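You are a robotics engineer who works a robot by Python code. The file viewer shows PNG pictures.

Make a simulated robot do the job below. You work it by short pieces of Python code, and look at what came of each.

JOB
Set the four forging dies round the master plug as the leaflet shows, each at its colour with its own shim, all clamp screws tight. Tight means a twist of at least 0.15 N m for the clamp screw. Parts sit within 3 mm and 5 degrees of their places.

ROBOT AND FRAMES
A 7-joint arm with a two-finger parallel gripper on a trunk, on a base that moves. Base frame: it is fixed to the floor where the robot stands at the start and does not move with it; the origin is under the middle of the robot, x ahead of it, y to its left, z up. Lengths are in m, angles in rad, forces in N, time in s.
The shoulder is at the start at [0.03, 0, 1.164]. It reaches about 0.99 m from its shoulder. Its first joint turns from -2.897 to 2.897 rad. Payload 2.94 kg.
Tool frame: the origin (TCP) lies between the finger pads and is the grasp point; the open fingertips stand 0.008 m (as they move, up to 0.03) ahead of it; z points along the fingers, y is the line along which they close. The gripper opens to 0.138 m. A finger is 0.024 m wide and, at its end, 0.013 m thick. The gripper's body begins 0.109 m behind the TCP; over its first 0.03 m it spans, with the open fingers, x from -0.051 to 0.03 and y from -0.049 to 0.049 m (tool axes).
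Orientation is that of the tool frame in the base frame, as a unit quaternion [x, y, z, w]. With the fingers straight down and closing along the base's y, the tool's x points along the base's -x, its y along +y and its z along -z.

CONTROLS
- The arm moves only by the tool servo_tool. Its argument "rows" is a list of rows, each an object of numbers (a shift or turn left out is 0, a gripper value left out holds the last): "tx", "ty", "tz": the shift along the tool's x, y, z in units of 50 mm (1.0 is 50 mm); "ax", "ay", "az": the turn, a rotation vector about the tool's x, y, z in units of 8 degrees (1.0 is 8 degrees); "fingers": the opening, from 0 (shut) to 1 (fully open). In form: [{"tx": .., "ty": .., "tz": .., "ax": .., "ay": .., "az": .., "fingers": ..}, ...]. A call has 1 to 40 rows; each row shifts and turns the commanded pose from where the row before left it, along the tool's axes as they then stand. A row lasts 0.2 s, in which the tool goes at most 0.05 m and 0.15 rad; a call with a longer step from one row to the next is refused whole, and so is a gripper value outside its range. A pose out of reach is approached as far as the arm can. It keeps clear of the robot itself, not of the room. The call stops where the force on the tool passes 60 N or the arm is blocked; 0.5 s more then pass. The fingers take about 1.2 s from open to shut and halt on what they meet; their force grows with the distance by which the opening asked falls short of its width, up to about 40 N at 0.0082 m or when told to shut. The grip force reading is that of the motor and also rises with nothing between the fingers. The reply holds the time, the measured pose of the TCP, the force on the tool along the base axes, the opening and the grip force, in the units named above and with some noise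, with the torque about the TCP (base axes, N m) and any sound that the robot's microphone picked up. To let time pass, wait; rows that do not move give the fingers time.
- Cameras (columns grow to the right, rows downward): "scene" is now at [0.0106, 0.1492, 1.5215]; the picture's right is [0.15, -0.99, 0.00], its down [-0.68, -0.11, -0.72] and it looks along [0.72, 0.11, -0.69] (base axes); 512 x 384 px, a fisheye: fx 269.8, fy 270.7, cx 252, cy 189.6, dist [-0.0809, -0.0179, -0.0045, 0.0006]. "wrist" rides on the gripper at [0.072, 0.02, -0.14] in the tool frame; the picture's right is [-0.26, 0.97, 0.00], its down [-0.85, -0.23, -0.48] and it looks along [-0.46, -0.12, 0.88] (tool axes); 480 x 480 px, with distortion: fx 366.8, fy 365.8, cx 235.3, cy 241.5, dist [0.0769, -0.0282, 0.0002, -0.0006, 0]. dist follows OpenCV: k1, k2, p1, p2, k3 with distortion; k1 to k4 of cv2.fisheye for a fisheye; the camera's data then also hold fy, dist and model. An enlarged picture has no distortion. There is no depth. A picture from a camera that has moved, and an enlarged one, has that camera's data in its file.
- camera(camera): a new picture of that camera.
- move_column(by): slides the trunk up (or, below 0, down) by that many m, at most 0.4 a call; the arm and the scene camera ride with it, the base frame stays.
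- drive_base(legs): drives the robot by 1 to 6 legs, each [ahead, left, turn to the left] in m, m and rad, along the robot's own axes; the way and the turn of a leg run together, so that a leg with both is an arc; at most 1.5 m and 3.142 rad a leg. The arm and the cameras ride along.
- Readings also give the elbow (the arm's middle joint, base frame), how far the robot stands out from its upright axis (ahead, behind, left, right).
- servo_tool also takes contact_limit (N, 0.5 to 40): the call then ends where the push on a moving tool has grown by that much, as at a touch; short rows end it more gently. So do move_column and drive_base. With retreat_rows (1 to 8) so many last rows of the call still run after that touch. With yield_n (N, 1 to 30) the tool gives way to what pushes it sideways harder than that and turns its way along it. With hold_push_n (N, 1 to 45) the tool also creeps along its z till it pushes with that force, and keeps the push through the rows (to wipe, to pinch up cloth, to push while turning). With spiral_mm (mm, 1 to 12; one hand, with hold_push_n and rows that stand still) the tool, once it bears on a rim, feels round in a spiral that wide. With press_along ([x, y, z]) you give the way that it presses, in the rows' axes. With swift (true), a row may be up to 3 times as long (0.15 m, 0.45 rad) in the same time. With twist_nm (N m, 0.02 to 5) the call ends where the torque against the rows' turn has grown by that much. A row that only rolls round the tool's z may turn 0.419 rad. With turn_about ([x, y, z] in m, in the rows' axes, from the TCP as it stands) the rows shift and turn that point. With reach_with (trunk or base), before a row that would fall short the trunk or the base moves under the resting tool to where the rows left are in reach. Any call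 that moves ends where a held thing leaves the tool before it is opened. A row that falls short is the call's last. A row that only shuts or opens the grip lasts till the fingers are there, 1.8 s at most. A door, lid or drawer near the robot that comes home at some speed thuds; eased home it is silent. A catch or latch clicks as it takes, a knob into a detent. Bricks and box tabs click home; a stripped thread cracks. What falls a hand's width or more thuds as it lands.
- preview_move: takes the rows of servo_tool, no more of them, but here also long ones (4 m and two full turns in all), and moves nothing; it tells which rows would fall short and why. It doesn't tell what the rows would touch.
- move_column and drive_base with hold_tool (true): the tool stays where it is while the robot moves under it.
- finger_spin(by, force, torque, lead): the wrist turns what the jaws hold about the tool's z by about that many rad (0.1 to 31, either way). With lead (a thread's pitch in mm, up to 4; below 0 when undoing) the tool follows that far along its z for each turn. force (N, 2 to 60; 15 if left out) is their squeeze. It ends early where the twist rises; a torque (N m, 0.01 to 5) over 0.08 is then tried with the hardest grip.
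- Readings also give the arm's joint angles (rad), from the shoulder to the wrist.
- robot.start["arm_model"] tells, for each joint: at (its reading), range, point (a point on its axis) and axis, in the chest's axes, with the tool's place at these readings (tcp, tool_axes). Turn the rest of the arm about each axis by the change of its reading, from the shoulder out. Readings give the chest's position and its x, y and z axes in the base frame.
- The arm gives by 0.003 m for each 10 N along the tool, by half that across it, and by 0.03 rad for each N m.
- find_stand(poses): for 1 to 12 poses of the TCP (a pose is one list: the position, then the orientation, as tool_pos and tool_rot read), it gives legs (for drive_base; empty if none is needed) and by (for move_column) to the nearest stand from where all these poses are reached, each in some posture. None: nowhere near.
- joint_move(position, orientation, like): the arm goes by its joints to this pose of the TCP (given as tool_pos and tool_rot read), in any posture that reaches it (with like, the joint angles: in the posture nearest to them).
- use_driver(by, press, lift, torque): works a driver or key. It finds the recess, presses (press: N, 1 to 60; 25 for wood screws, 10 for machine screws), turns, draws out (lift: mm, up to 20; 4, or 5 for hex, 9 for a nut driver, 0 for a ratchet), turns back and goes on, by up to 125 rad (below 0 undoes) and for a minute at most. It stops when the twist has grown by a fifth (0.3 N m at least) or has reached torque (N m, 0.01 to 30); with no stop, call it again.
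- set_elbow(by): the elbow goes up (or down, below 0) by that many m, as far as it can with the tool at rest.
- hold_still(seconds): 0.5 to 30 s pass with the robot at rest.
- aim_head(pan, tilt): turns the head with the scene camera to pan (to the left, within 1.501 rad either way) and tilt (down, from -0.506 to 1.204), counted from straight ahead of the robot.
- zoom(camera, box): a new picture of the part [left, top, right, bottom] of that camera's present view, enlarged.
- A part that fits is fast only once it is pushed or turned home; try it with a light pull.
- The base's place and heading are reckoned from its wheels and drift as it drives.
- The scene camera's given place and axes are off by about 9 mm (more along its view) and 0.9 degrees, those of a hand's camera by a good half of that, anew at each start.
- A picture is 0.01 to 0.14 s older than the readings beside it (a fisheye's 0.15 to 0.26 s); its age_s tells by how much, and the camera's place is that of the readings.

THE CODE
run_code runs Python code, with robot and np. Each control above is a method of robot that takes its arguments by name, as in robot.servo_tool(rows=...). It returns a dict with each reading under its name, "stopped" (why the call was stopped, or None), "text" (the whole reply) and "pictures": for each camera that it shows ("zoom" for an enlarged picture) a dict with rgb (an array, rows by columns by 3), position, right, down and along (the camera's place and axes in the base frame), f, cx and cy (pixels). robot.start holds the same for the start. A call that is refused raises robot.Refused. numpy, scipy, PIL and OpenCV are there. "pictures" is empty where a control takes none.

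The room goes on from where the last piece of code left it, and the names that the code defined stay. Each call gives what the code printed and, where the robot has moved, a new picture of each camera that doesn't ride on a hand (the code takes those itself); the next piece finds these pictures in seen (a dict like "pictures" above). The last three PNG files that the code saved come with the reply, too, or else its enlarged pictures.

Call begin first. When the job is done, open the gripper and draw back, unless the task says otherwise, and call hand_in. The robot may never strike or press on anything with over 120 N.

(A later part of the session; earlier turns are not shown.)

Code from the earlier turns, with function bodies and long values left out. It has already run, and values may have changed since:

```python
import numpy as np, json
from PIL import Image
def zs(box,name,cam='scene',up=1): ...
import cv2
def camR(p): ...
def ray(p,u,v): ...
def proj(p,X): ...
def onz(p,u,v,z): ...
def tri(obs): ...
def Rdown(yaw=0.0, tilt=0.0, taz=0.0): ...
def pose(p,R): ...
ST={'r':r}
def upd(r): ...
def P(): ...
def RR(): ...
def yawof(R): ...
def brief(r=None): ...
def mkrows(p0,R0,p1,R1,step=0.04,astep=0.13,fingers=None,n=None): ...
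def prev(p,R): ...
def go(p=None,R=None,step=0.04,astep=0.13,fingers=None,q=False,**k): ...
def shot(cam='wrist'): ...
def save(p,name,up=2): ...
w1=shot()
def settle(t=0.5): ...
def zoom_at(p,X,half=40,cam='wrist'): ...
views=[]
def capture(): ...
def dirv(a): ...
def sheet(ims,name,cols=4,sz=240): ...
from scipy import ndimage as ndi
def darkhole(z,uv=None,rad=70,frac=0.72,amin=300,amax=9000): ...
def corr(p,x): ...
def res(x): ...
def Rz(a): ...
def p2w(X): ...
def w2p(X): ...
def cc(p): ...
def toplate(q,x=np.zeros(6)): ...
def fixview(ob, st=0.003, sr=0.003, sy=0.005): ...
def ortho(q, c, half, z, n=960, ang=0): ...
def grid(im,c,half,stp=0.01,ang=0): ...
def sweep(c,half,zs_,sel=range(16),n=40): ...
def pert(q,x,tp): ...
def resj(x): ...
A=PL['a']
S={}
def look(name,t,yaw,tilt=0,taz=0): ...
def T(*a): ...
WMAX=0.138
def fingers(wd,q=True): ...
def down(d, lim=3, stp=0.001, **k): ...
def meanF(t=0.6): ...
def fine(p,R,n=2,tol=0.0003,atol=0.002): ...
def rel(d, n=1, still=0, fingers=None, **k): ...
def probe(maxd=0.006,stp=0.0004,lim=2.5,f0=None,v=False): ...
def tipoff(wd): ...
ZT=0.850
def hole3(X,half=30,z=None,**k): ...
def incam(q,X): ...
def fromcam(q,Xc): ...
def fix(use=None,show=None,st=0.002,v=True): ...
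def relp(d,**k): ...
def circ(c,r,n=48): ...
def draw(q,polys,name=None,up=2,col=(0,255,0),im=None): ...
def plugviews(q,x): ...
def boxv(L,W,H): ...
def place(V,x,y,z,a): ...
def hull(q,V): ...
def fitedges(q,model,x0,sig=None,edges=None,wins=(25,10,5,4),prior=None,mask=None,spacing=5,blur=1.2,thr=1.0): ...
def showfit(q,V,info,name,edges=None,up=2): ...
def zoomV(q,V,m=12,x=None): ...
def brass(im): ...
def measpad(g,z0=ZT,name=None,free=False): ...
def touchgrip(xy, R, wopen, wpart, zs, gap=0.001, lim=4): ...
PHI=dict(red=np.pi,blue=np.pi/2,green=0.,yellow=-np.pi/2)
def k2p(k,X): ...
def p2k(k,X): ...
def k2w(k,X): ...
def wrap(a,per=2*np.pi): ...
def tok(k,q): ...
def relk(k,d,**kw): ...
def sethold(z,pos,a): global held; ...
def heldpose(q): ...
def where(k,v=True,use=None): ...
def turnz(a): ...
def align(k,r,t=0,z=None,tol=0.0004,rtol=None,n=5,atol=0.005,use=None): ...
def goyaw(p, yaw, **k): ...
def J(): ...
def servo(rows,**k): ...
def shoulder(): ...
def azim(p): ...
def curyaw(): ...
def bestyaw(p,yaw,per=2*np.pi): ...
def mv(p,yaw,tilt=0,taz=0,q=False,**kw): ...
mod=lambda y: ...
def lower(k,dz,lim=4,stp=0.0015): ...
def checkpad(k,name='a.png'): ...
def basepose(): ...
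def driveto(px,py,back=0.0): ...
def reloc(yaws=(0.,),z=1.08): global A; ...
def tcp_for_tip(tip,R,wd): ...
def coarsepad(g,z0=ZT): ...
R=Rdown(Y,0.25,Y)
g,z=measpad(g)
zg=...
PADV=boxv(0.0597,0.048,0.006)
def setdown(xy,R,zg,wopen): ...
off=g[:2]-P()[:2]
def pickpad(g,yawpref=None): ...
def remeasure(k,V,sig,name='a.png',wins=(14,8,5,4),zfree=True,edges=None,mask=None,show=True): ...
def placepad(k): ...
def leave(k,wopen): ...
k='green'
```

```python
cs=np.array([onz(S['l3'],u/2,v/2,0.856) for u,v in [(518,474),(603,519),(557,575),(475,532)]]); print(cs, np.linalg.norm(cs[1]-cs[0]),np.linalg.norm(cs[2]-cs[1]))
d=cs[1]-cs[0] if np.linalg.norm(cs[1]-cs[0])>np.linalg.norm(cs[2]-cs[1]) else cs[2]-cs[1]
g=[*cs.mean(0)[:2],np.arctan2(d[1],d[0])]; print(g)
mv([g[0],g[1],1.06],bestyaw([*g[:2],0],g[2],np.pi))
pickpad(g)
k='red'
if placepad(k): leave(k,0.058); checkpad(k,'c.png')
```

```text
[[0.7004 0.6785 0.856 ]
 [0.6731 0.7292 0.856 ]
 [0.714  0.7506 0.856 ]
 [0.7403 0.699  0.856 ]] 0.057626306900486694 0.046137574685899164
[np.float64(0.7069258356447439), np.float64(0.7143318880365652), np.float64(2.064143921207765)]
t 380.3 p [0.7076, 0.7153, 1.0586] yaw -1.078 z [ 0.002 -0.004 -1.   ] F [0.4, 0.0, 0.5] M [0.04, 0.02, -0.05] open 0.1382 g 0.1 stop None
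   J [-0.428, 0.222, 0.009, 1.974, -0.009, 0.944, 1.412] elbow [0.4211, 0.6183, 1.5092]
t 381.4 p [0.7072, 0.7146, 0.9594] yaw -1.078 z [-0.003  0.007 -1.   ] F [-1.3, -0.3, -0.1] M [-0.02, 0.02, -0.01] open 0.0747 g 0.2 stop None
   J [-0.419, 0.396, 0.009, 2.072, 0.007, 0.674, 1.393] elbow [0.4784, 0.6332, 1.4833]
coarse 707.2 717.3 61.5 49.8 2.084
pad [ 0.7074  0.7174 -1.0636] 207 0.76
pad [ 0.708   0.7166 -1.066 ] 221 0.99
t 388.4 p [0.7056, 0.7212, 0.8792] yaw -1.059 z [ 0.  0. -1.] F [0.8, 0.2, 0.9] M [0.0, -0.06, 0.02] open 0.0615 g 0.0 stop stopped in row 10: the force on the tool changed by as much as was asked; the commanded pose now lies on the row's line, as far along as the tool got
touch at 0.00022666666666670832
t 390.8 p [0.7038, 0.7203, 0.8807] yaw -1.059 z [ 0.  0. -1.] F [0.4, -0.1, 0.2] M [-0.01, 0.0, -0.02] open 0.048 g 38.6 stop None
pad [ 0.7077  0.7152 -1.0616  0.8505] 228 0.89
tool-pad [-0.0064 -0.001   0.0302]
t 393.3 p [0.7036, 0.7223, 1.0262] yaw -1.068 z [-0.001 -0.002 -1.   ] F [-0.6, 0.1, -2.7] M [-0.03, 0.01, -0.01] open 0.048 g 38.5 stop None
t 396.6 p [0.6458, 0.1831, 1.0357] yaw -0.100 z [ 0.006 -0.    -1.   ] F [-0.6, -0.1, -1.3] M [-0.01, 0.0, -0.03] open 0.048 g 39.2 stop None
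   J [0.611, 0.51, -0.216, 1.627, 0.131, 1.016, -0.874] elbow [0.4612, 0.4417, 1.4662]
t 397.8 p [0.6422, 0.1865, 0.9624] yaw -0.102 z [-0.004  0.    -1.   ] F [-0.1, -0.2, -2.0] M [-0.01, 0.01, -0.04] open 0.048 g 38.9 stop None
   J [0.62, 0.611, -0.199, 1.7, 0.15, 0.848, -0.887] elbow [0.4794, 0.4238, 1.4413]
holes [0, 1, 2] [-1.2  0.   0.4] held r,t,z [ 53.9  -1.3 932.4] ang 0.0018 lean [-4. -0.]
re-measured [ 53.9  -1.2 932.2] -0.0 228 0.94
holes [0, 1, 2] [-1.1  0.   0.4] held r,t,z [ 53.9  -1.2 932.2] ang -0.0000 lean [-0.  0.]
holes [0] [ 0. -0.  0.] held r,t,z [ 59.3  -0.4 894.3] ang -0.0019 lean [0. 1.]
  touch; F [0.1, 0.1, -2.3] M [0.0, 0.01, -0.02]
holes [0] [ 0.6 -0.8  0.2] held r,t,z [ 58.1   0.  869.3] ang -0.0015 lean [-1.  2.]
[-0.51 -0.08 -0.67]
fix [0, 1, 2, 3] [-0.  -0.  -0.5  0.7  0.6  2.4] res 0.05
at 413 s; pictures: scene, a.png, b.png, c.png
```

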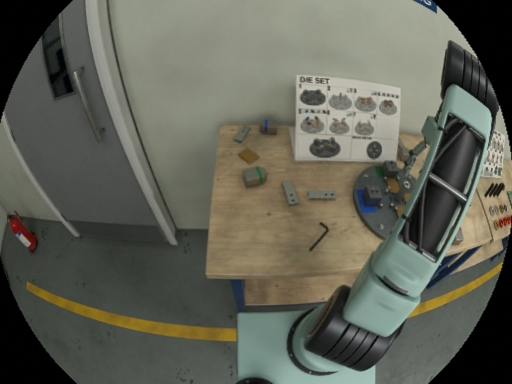

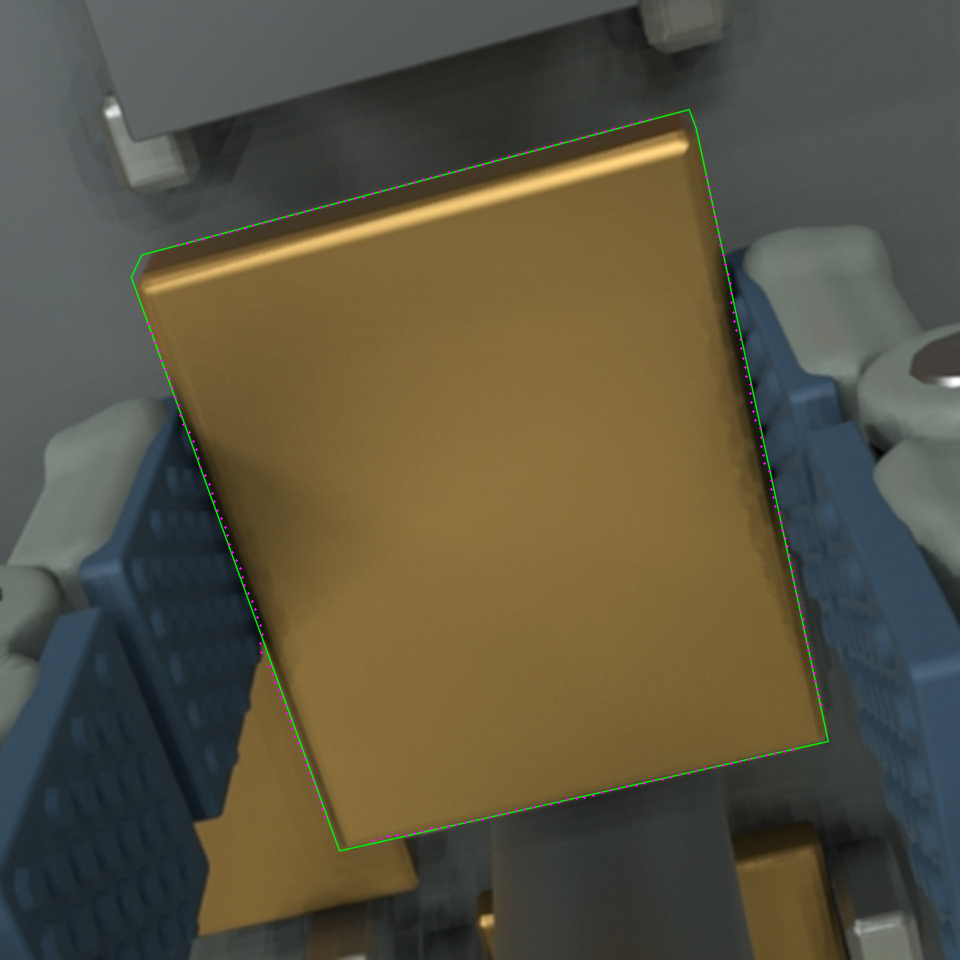

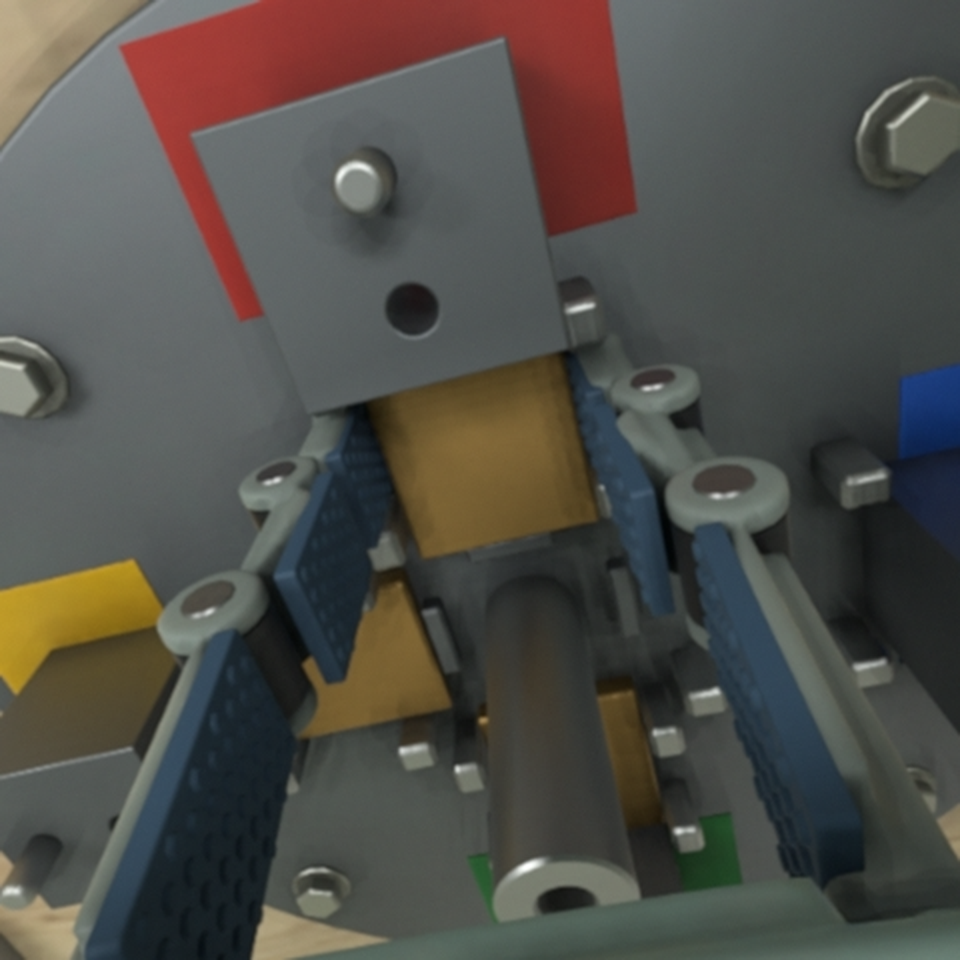

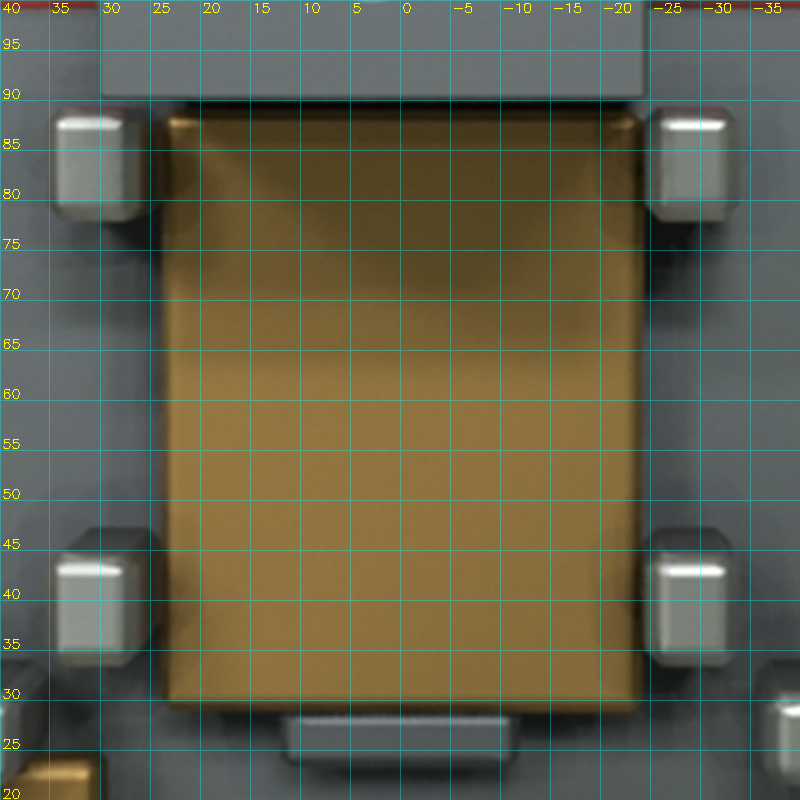

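```python
mv([0.80,0.62,1.07],0.59); mv([0.966,0.655,1.05],0.59)
pickpad([0.968,0.655,0.59])
mv([0.78,0.55,1.05],0.0)
k='blue'
if placepad(k): leave(k,0.058); checkpad(k,'c.png')
```

```text
t 415.4 p [0.8014, 0.6178, 1.0713] yaw 0.588 z [ 0.001 -0.002 -1.   ] F [-0.6, -0.1, 0.0] M [0.04, -0.02, 0.02] open 0.1005 g 0.2 stop None
   J [-0.082, 0.393, 0.129, 1.693, -0.061, 1.059, -0.464] elbow [0.4798, 0.5841, 1.4878]
t 416.9 p [0.9677, 0.657, 1.0492] yaw 0.588 z [-0.004 -0.001 -1.   ] F [-0.3, 0.1, -0.2] M [-0.03, 0.0, 0.01] open 0.1005 g 0.0 stop None
   J [-0.171, 0.937, 0.119, 0.822, -0.096, 1.389, -0.436] elbow [0.6218, 0.6077, 1.3509]
t 417.9 p [0.9689, 0.6549, 0.961] yaw 0.588 z [ 0.005  0.004 -1.   ] F [0.2, -0.6, -0.6] M [-0.02, 0.0, 0.01] open 0.0742 g 0.1 stop None
   J [-0.164, 1.004, 0.115, 0.951, -0.099, 1.187, -0.431] elbow [0.6337, 0.6048, 1.3304]
coarse 964.4 657.5 61.5 48.8 0.644
pad [0.9642 0.6577 0.6431] 204 1.0
pad [0.9644 0.6597 0.6453] 222 0.87
t 424.8 p [0.9626, 0.6589, 0.8795] yaw 0.643 z [ 0.001  0.003 -1.   ] F [-0.1, 0.6, 0.7] M [0.03, -0.04, -0.02] open 0.0617 g 0.0 stop stopped in row 10: the force on the tool changed by as much as was asked; the commanded pose now lies on the row's line, as far along as the tool got
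touch at 0.0005266666666666753
t 427.3 p [0.9612, 0.6594, 0.8803] yaw 0.643 z [ 0.001  0.004 -1.   ] F [0.4, 0.6, 0.7] M [0.01, 0.03, -0.01] open 0.048 g 39.3 stop None
pad [0.9641 0.6598 0.6433 0.85  ] 229 0.97
tool-pad [-0.0026  0.0014  0.0303]
t 429.7 p [0.9623, 0.661, 1.0274] yaw 0.654 z [ 0.001 -0.004 -1.   ] F [-0.5, -0.4, -2.3] M [0.0, 0.03, 0.01] open 0.048 g 38.7 stop None
t 431.3 p [0.7792, 0.5497, 1.0492] yaw -0.006 z [ 0.002 -0.002 -1.   ] F [0.5, 0.0, -2.5] M [0.01, 0.06, 0.0] open 0.048 g 38.9 stop None
   J [-0.051, 0.358, -0.016, 1.815, 0.005, 0.967, -0.068] elbow [0.4704, 0.5736, 1.4869]
t 434.4 p [0.7065, 0.2373, 1.0414] yaw -1.678 z [-0.004 -0.001 -1.   ] F [0.5, 0.1, -2.1] M [0.0, -0.02, 0.01] open 0.048 g 39.4 stop None
   J [0.288, 0.552, -0.445, 1.597, 0.26, 1.056, 0.764] elbow [0.502, 0.4863, 1.4551]
t 435.9 p [0.7069, 0.2386, 0.9597] yaw -1.667 z [ 0.003 -0.003 -1.   ] F [0.5, -0.5, -1.8] M [0.0, -0.04, -0.05] open 0.048 g 39.3 stop None
   J [0.319, 0.661, -0.4, 1.67, 0.318, 0.873, 0.712] elbow [0.5339, 0.467, 1.4307]
holes [1, 2, 3] [-0.1  0.3 -0.2] held r,t,z [ 57.8  -0.5 928.4] ang 0.0107 lean [-1.  0.]
re-measured [ 57.7  -0.4 928.5] 0.0093 229 0.91
holes [1, 2, 3] [-0.   0.3 -0.1] held r,t,z [ 57.8  -0.4 928.5] ang 0.0092 lean [-0.  0.]
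holes [1] [-0.4 -0.4  0.1] held r,t,z [ 57.1  -0.  895.5] ang 0.0071 lean [-2.  0.]
holes [1] [-0.3 -1.7  0.3] held r,t,z [ 58.2  -0.1 894.7] ang -0.0015 lean [-2.  2.]
  touch; F [0.1, 0.1, 0.9] M [-0.07, 0.05, -0.01]
holes [1] [-0.2 -1.5  0.4] held r,t,z [ 58.8  -0.  870.3] ang -0.0033 lean [ 1. -1.]
[0.09 0.11 2.22]
fix [0, 1, 2, 3] [-0.1  0.4 -1.1 -0.4  1.   3.5] res 0.05
at 452 s; pictures: scene, a.png, b.png, c.png
```

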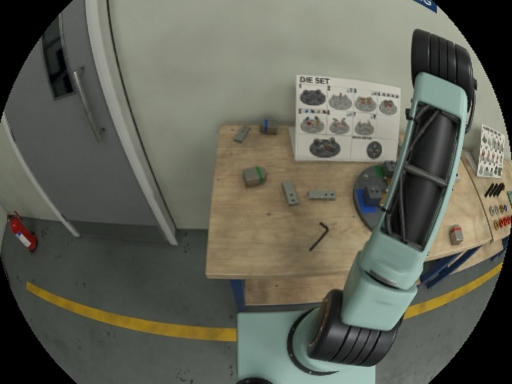

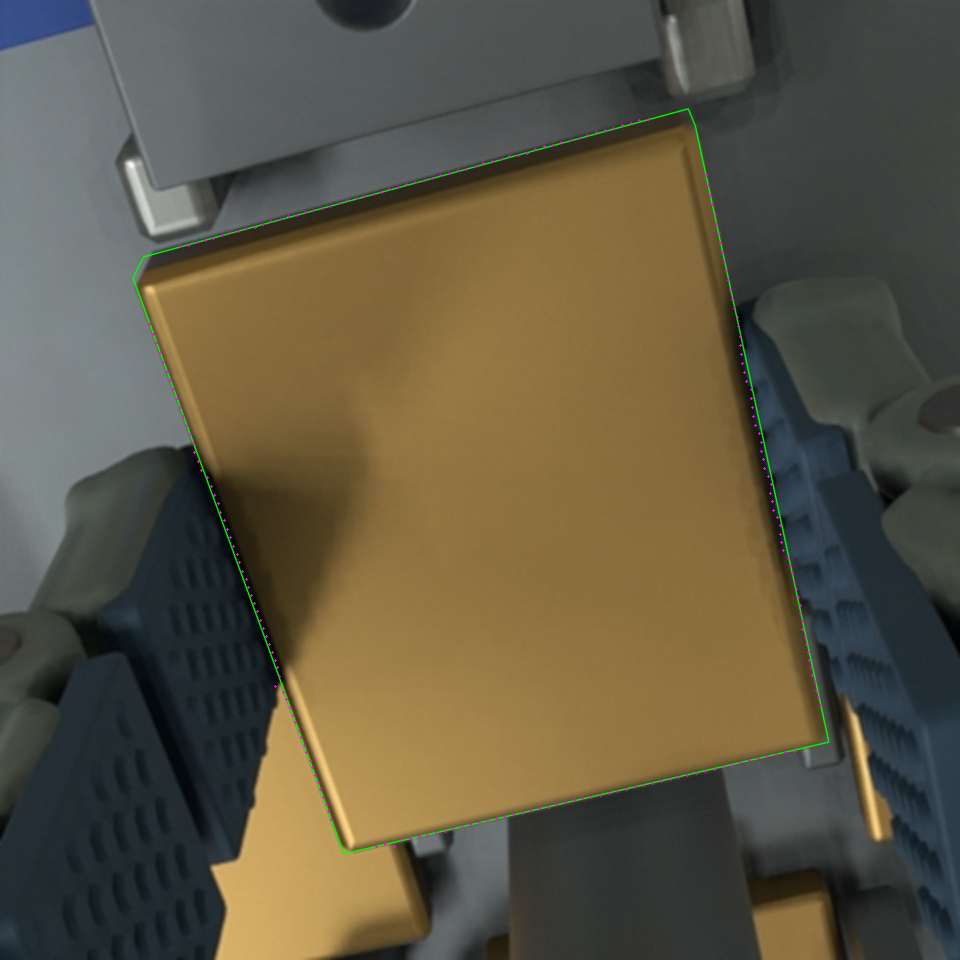

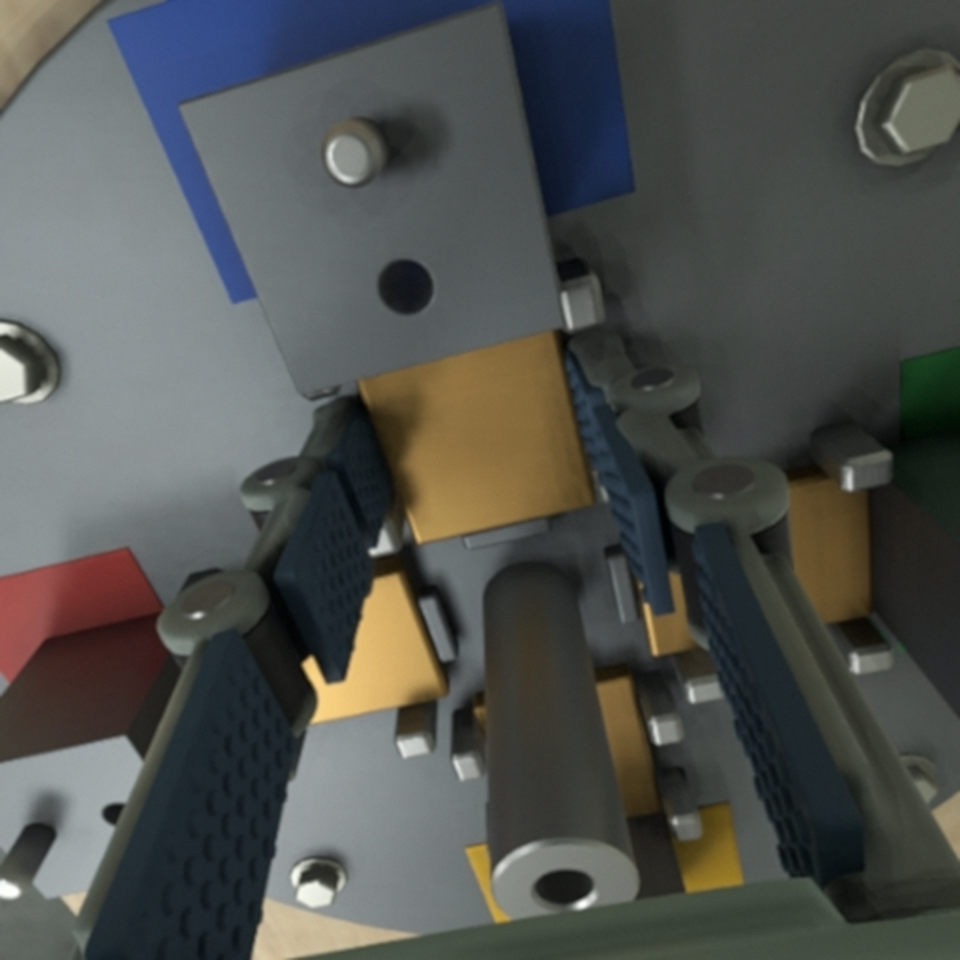

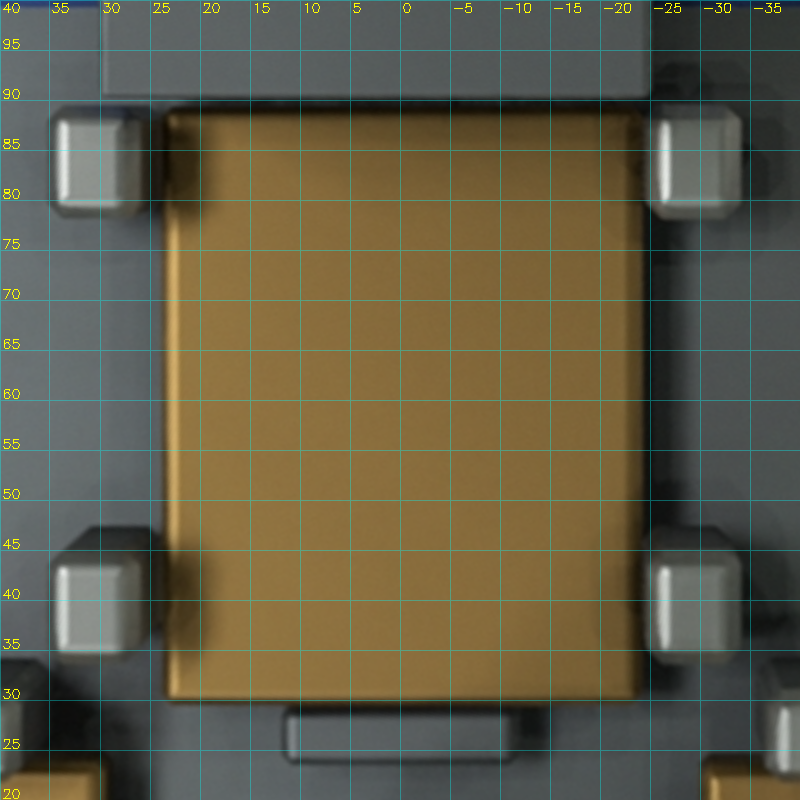

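```python
D={}
gc=np.array([0.845,0.648,0.87])
mv([0.76,0.50,1.07],-1.4,fingers=1.0)
for nm,yw in [('back',-1.4),('side',0.17),('nose',1.74)]:
    t=gc-0.03*dirv(yw); t[2]=0.99
    mv(t,yw,q=True); settle(); q=cc(shot()); D[nm]=cc(zoom_at(q,gc,95))
sheet([D[n] for n in D],'a.png',3,640)
c=gc[:2]
S_=Image.new('RGB',(1920,640))
for i,n in enumerate(D): S_.paste(Image.fromarray(grid(ortho(D[n],c,0.05,0.889,640),c,0.05,0.01)),(640*i,0))
S_.save('b.png')
```

```text
t 454.2 p [0.7624, 0.5025, 1.0701] yaw -1.407 z [ 0.004  0.002 -1.   ] F [0.4, 0.3, -0.1] M [0.03, -0.03, -0.01] open 0.1383 g 0.1 stop None
   J [-0.187, 0.316, -0.311, 1.824, 0.115, 1.014, 1.131] elbow [0.4545, 0.5832, 1.4981]
at 463 s; pictures: scene, a.png, b.png
```

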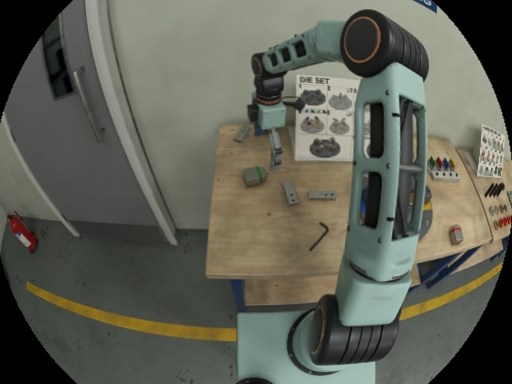

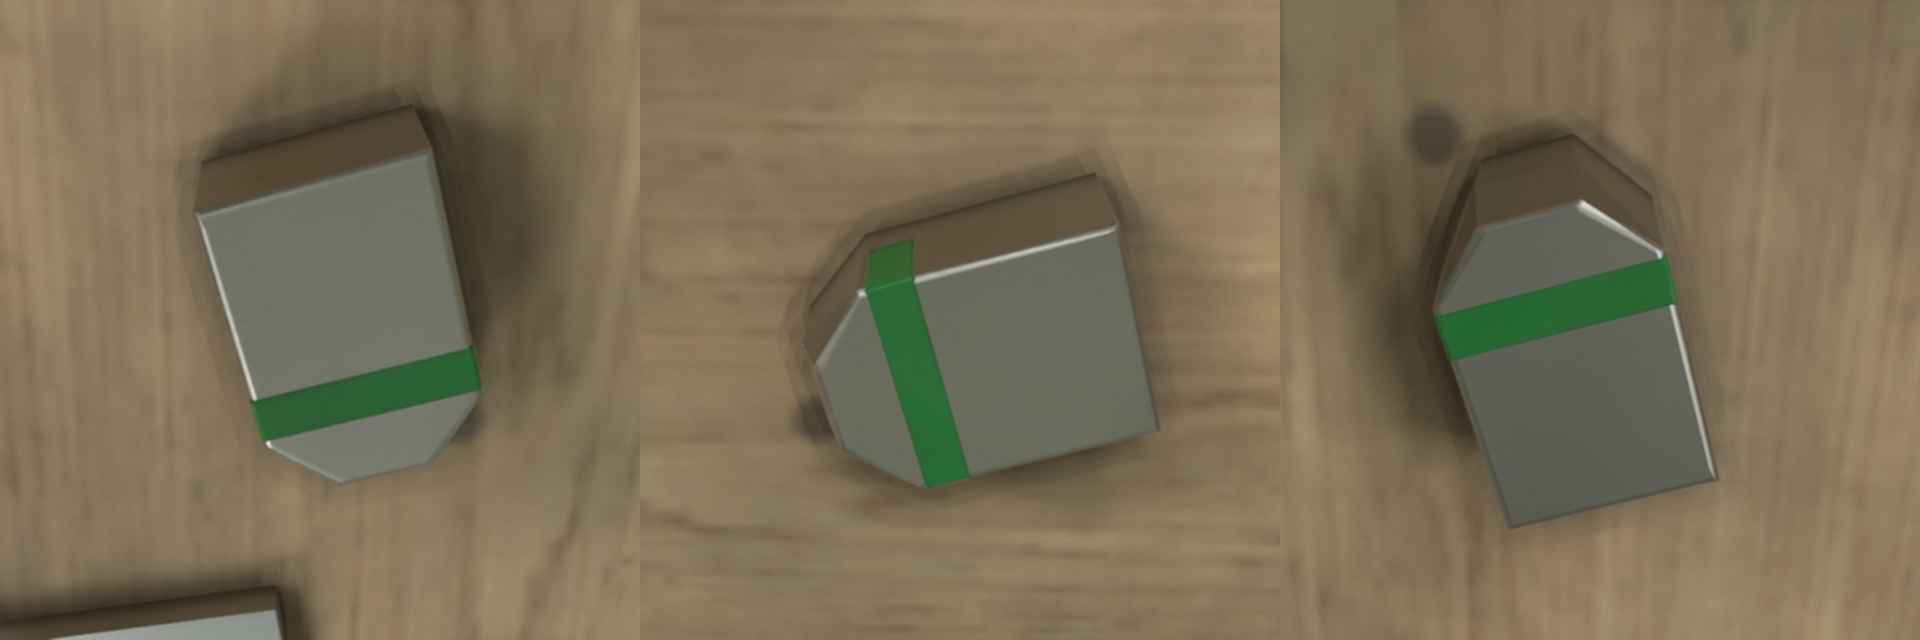

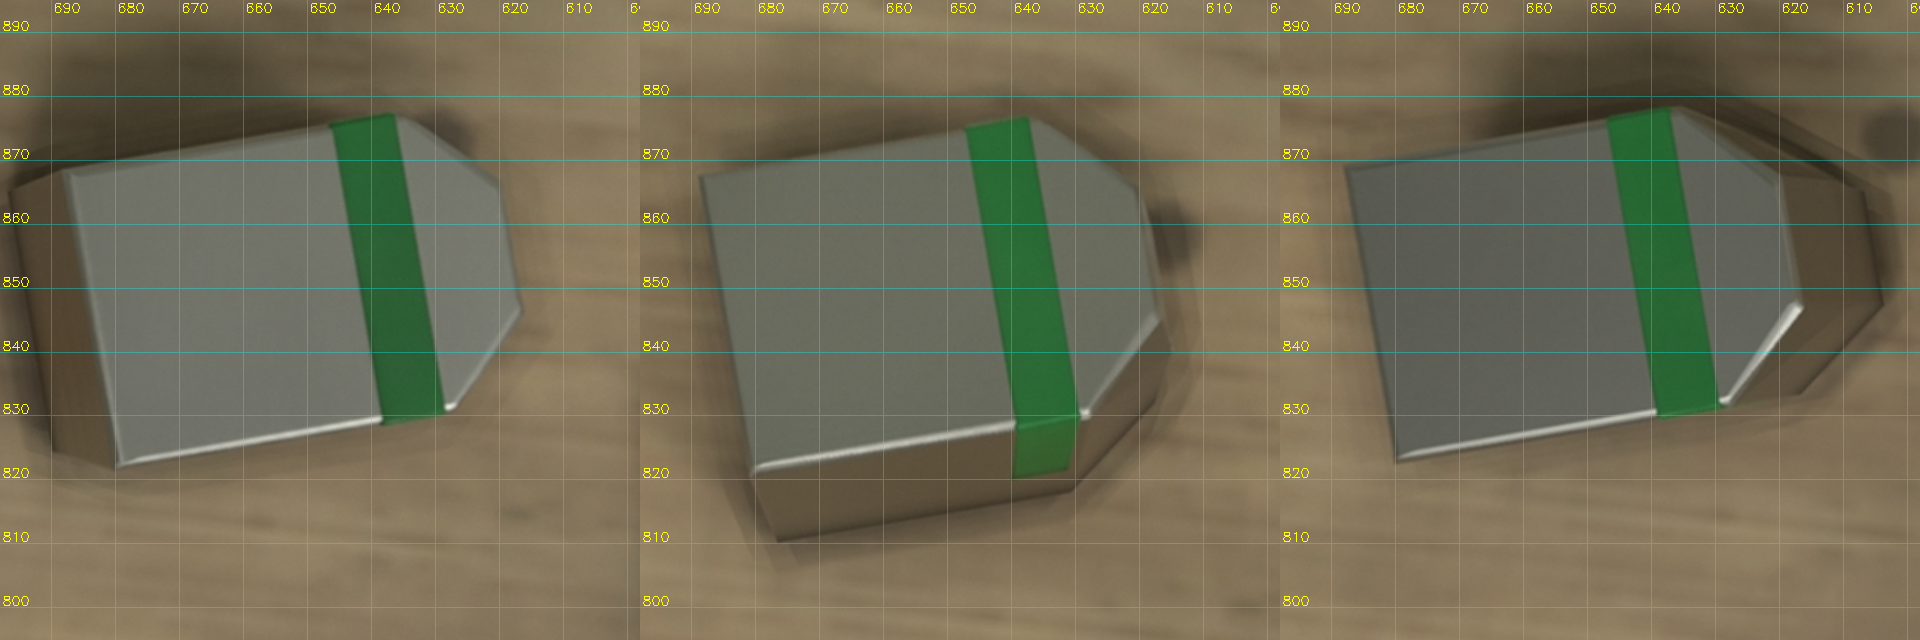

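```python
mv([0.80,0.55,1.07],0.3,q=True)
mv(p2w([0.08,0.0,1.05]),A,0.1,A); settle(); q=cc(shot()); save(q,'a.png')
X=tri([(w1,677/2,643/2),(views[4]['p'],266*1.2,310*1.2),(views[8]['p'],259*1.2,259*1.2)]); print(X)
zl=cc(zoom_at(q,X[0],62)); save(zl,'b.png')
```

```text
t 468.6 p [0.7804, 0.1693, 1.0491] yaw -0.098 z [ 0.091 -0.01  -0.996] F [0.1, 0.2, -0.3] M [-0.05, 0.0, -0.03] open 0.1383 g 0.0 stop None
   J [0.639, 0.724, -0.002, 1.206, 0.063, 1.136, -0.674] elbow [0.5043, 0.4039, 1.4128]
(array([0.912 , 0.1906, 0.8962]), [0.66, 0.35, 0.57])
at 469 s; pictures: scene, a.png, b.png
```

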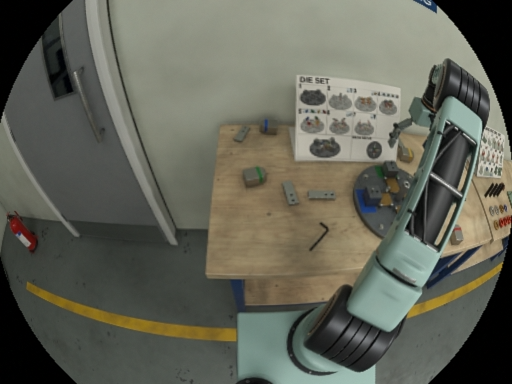

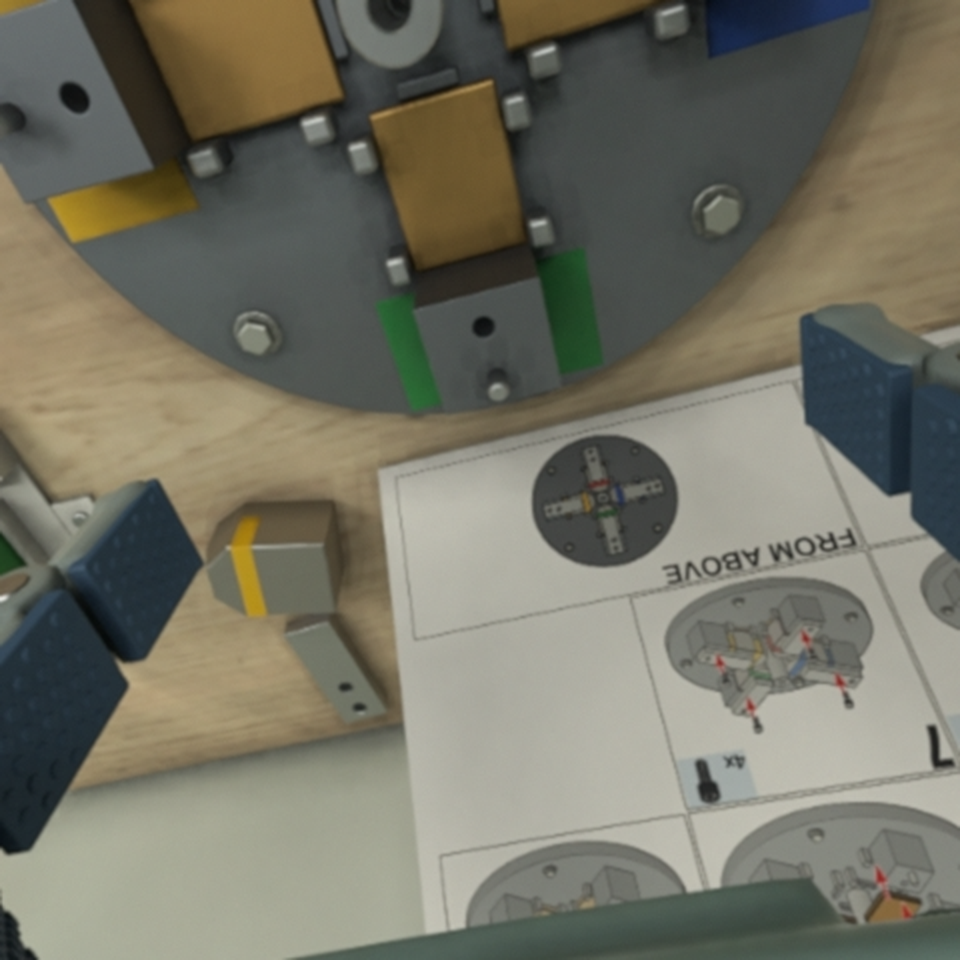

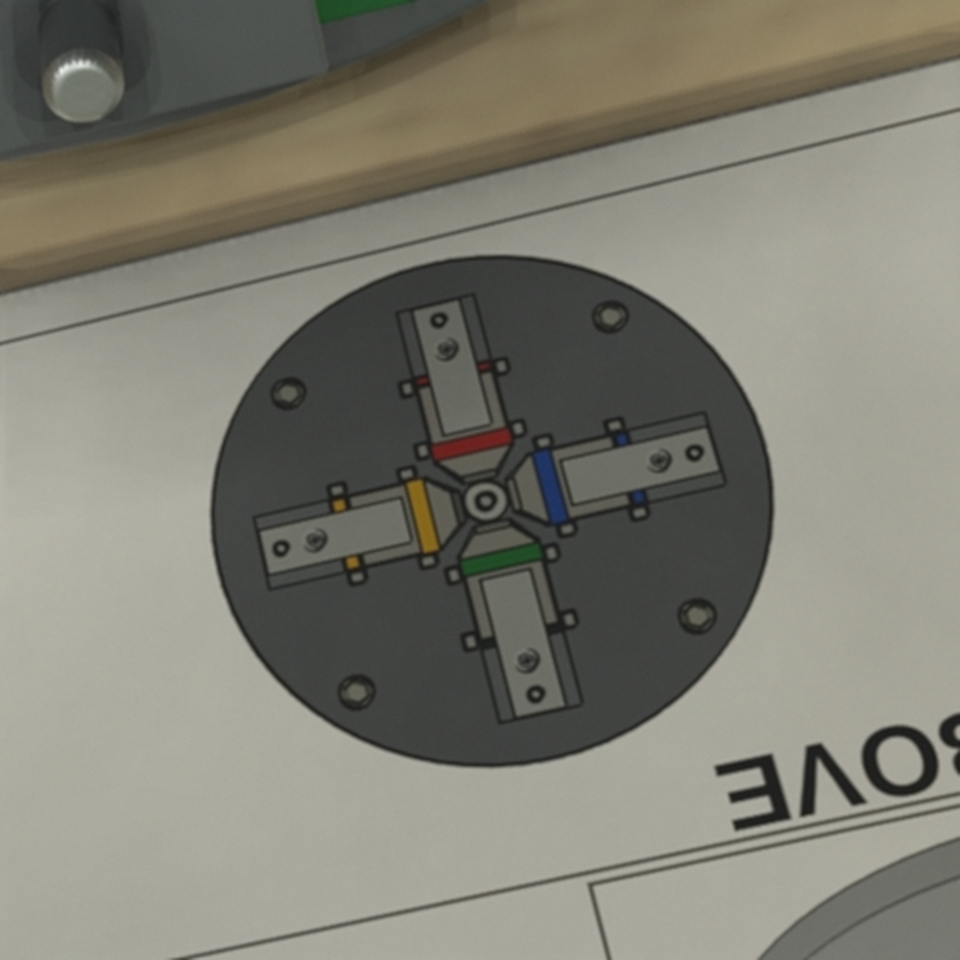

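```python
zl2=robot.zoom(camera='wrist',box=[262,210,342,290])['pictures']['zoom']
src=np.array([(397,312),(474,294),(706,412),(726,484),(582,704),(499,723),(269,589),(254,517)],float)
src=((src+0.5)/2-0.5-[zl['cx'],zl['cy']])/zl['f']*zl2['f']+[zl2['cx'],zl2['cy']]
dst=np.array([(-136,-24),(-136,24),(-24,136),(24,136),(136,24),(136,-24),(24,-136),(-24,-136)],float)
n=1200;h=150.
px=np.stack([(h-dst[:,1])/2/h*n-0.5,(h-dst[:,0])/2/h*n-0.5],1)
Hm,_=cv2.findHomography(src,px,0); im=cv2.warpPerspective(zl2['rgb'],Hm,(n,n),flags=cv2.INTER_CUBIC)
im=np.clip(im.astype(float)*1.6,0,255).astype(np.uint8)
save(grid(im,(0,0),0.15,0.01),'a.png',1)
```

```text
at 469 s; pictures: a.png
```

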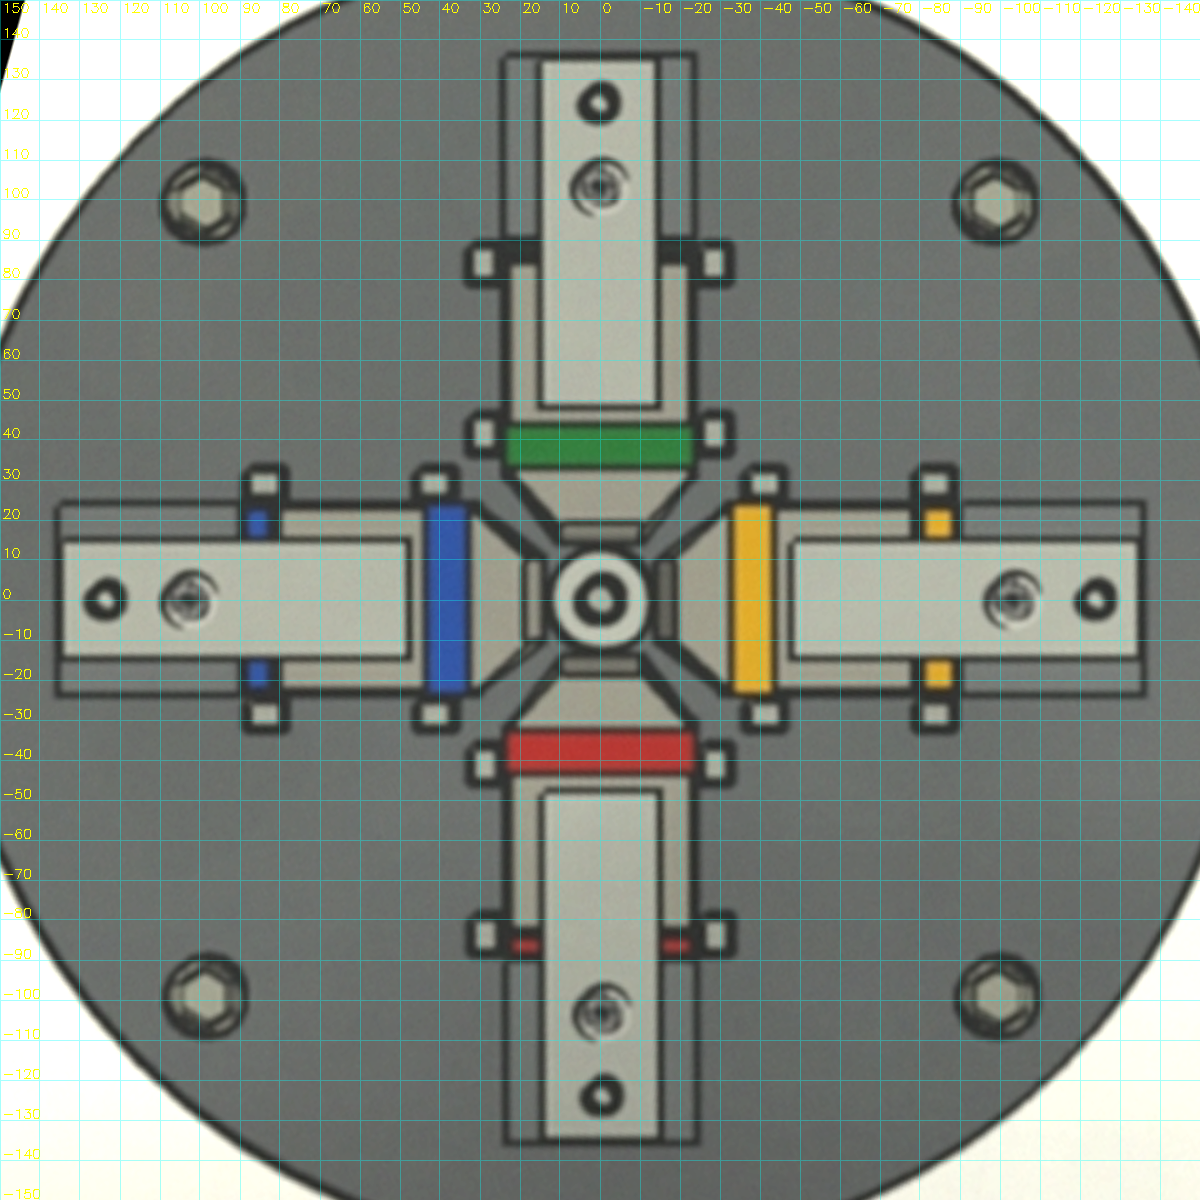

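```python
def csig(k):
    wv=dict(red=[1,-.5,-.5],green=[-.5,1,-.5],blue=[-.5,-.5,1],yellow=[.5,.5,-1])[k]
    return lambda im: 255*(im@np.array(wv,np.float32))/(im.sum(-1)/1.5+30)
BAND=np.array([[-.005,-.024,0],[.005,-.024,0],[.005,.024,0],[-.005,.024,0]]); BE=[(0,1),(1,2),(2,3),(3,0)]
DL=dict(green=0.047,red=0.045,blue=0.0433,yellow=0.0415)   # band centre to back face
def dietop(k): return np.array([[DL[k],-.024,0],[DL[k],.024,0],[-.0055,.024,0],[-.0195,.010,0],[-.0195,-.010,0],[-.0055,-.024,0],[DL[k],-.024,0]])
ZD=0.8895
def coarsedie(k,g,z0=ZD):
    q=cc(shot()); n=280; h=0.07; im=ortho(q,g,h,z0,n).astype(np.float32); b=cv2.GaussianBlur(csig(k)(im),(0,0),1)
    m=b>(np.percentile(b,99)*0.65+np.percentile(b,50)*0.35); m=ndi.binary_opening(m,iterations=2); lab,nn=ndi.label(m)
    i=1+np.argmax([(lab==i).sum() for i in range(1,nn+1)]); yy,xx=np.nonzero(lab==i)
    Pts=np.stack([g[0]+h-(yy+.5)*2*h/n,g[1]+h-(xx+.5)*2*h/n],1).astype(np.float32)
    (cx,cy),(w_,h_),an=cv2.minAreaRect(Pts*1000); an=np.radians(an)+(np.pi/2 if h_<w_ else 0)
    print('coarse',round(cx,1),round(cy,1),round(max(w_,h_),1),round(min(w_,h_),1),round(an,3))
    return np.array([cx/1000,cy/1000,g[2]+wrap(an-g[2],np.pi)])
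def measdie(k,g,z0=ZD,name=None,free=False):
    q=cc(shot()); z=zoomV(q,place(dietop(k),g[0],g[1],z0,g[2]),10)
    mod=lambda x: place(BAND*[x[4],1,1],x[0],x[1],x[3],x[2])
    xx,inf=fitedges(z,mod,[*g[:3],z0,1],sig=csig(k),edges=BE,wins=(20,10,5,4),prior=[0.01,0.01,0.2,0.002 if free else 1e-6,0.1],spacing=3)
    print('die',xx,inf['n'],inf['inl'])
    if name:
        im=showfit(z,mod(xx),inf,None,edges=BE); draw(z,[place(dietop(k),xx[0],xx[1],xx[3],xx[2])],name,im=im,col=(255,255,0))
    return xx[:4],z
k='green'; g=np.array([0.853,0.638,-1.4+np.pi])
mv([0.80,0.50,1.07],-0.6,q=True); mv([0.851,0.651,1.04],g[2]+np.pi,fingers=0.08/WMAX); mv([0.851,0.651,0.96],g[2]+np.pi,step=0.02); settle()
g=coarsedie(k,g); g,z=measdie(k,g,free=True,name='a.png'); save(shot(),'b.png')
```

```text
t 473.1 p [0.8506, 0.6514, 1.0399] yaw -1.397 z [-0.005  0.004 -1.   ] F [0.9, 0.6, 0.1] M [0.02, 0.02, 0.02] open 0.08 g 0.1 stop None
   J [-0.34, 0.569, -0.15, 1.511, 0.094, 1.073, 1.457] elbow [0.5315, 0.6289, 1.4475]
t 474.3 p [0.853, 0.6518, 0.9613] yaw -1.394 z [ 0.001  0.004 -1.   ] F [0.3, 0.2, -0.6] M [-0.01, 0.0, -0.01] open 0.0797 g 0.0 stop None
   J [-0.332, 0.675, -0.14, 1.58, 0.115, 0.892, 1.438] elbow [0.5555, 0.6331, 1.4255]
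coarse 852.9 637.6 46.8 8.9 1.745
die [0.8528 0.6369 1.7415 0.8882 0.9879] 210 1.0
at 475 s; pictures: scene, a.png, b.png
```

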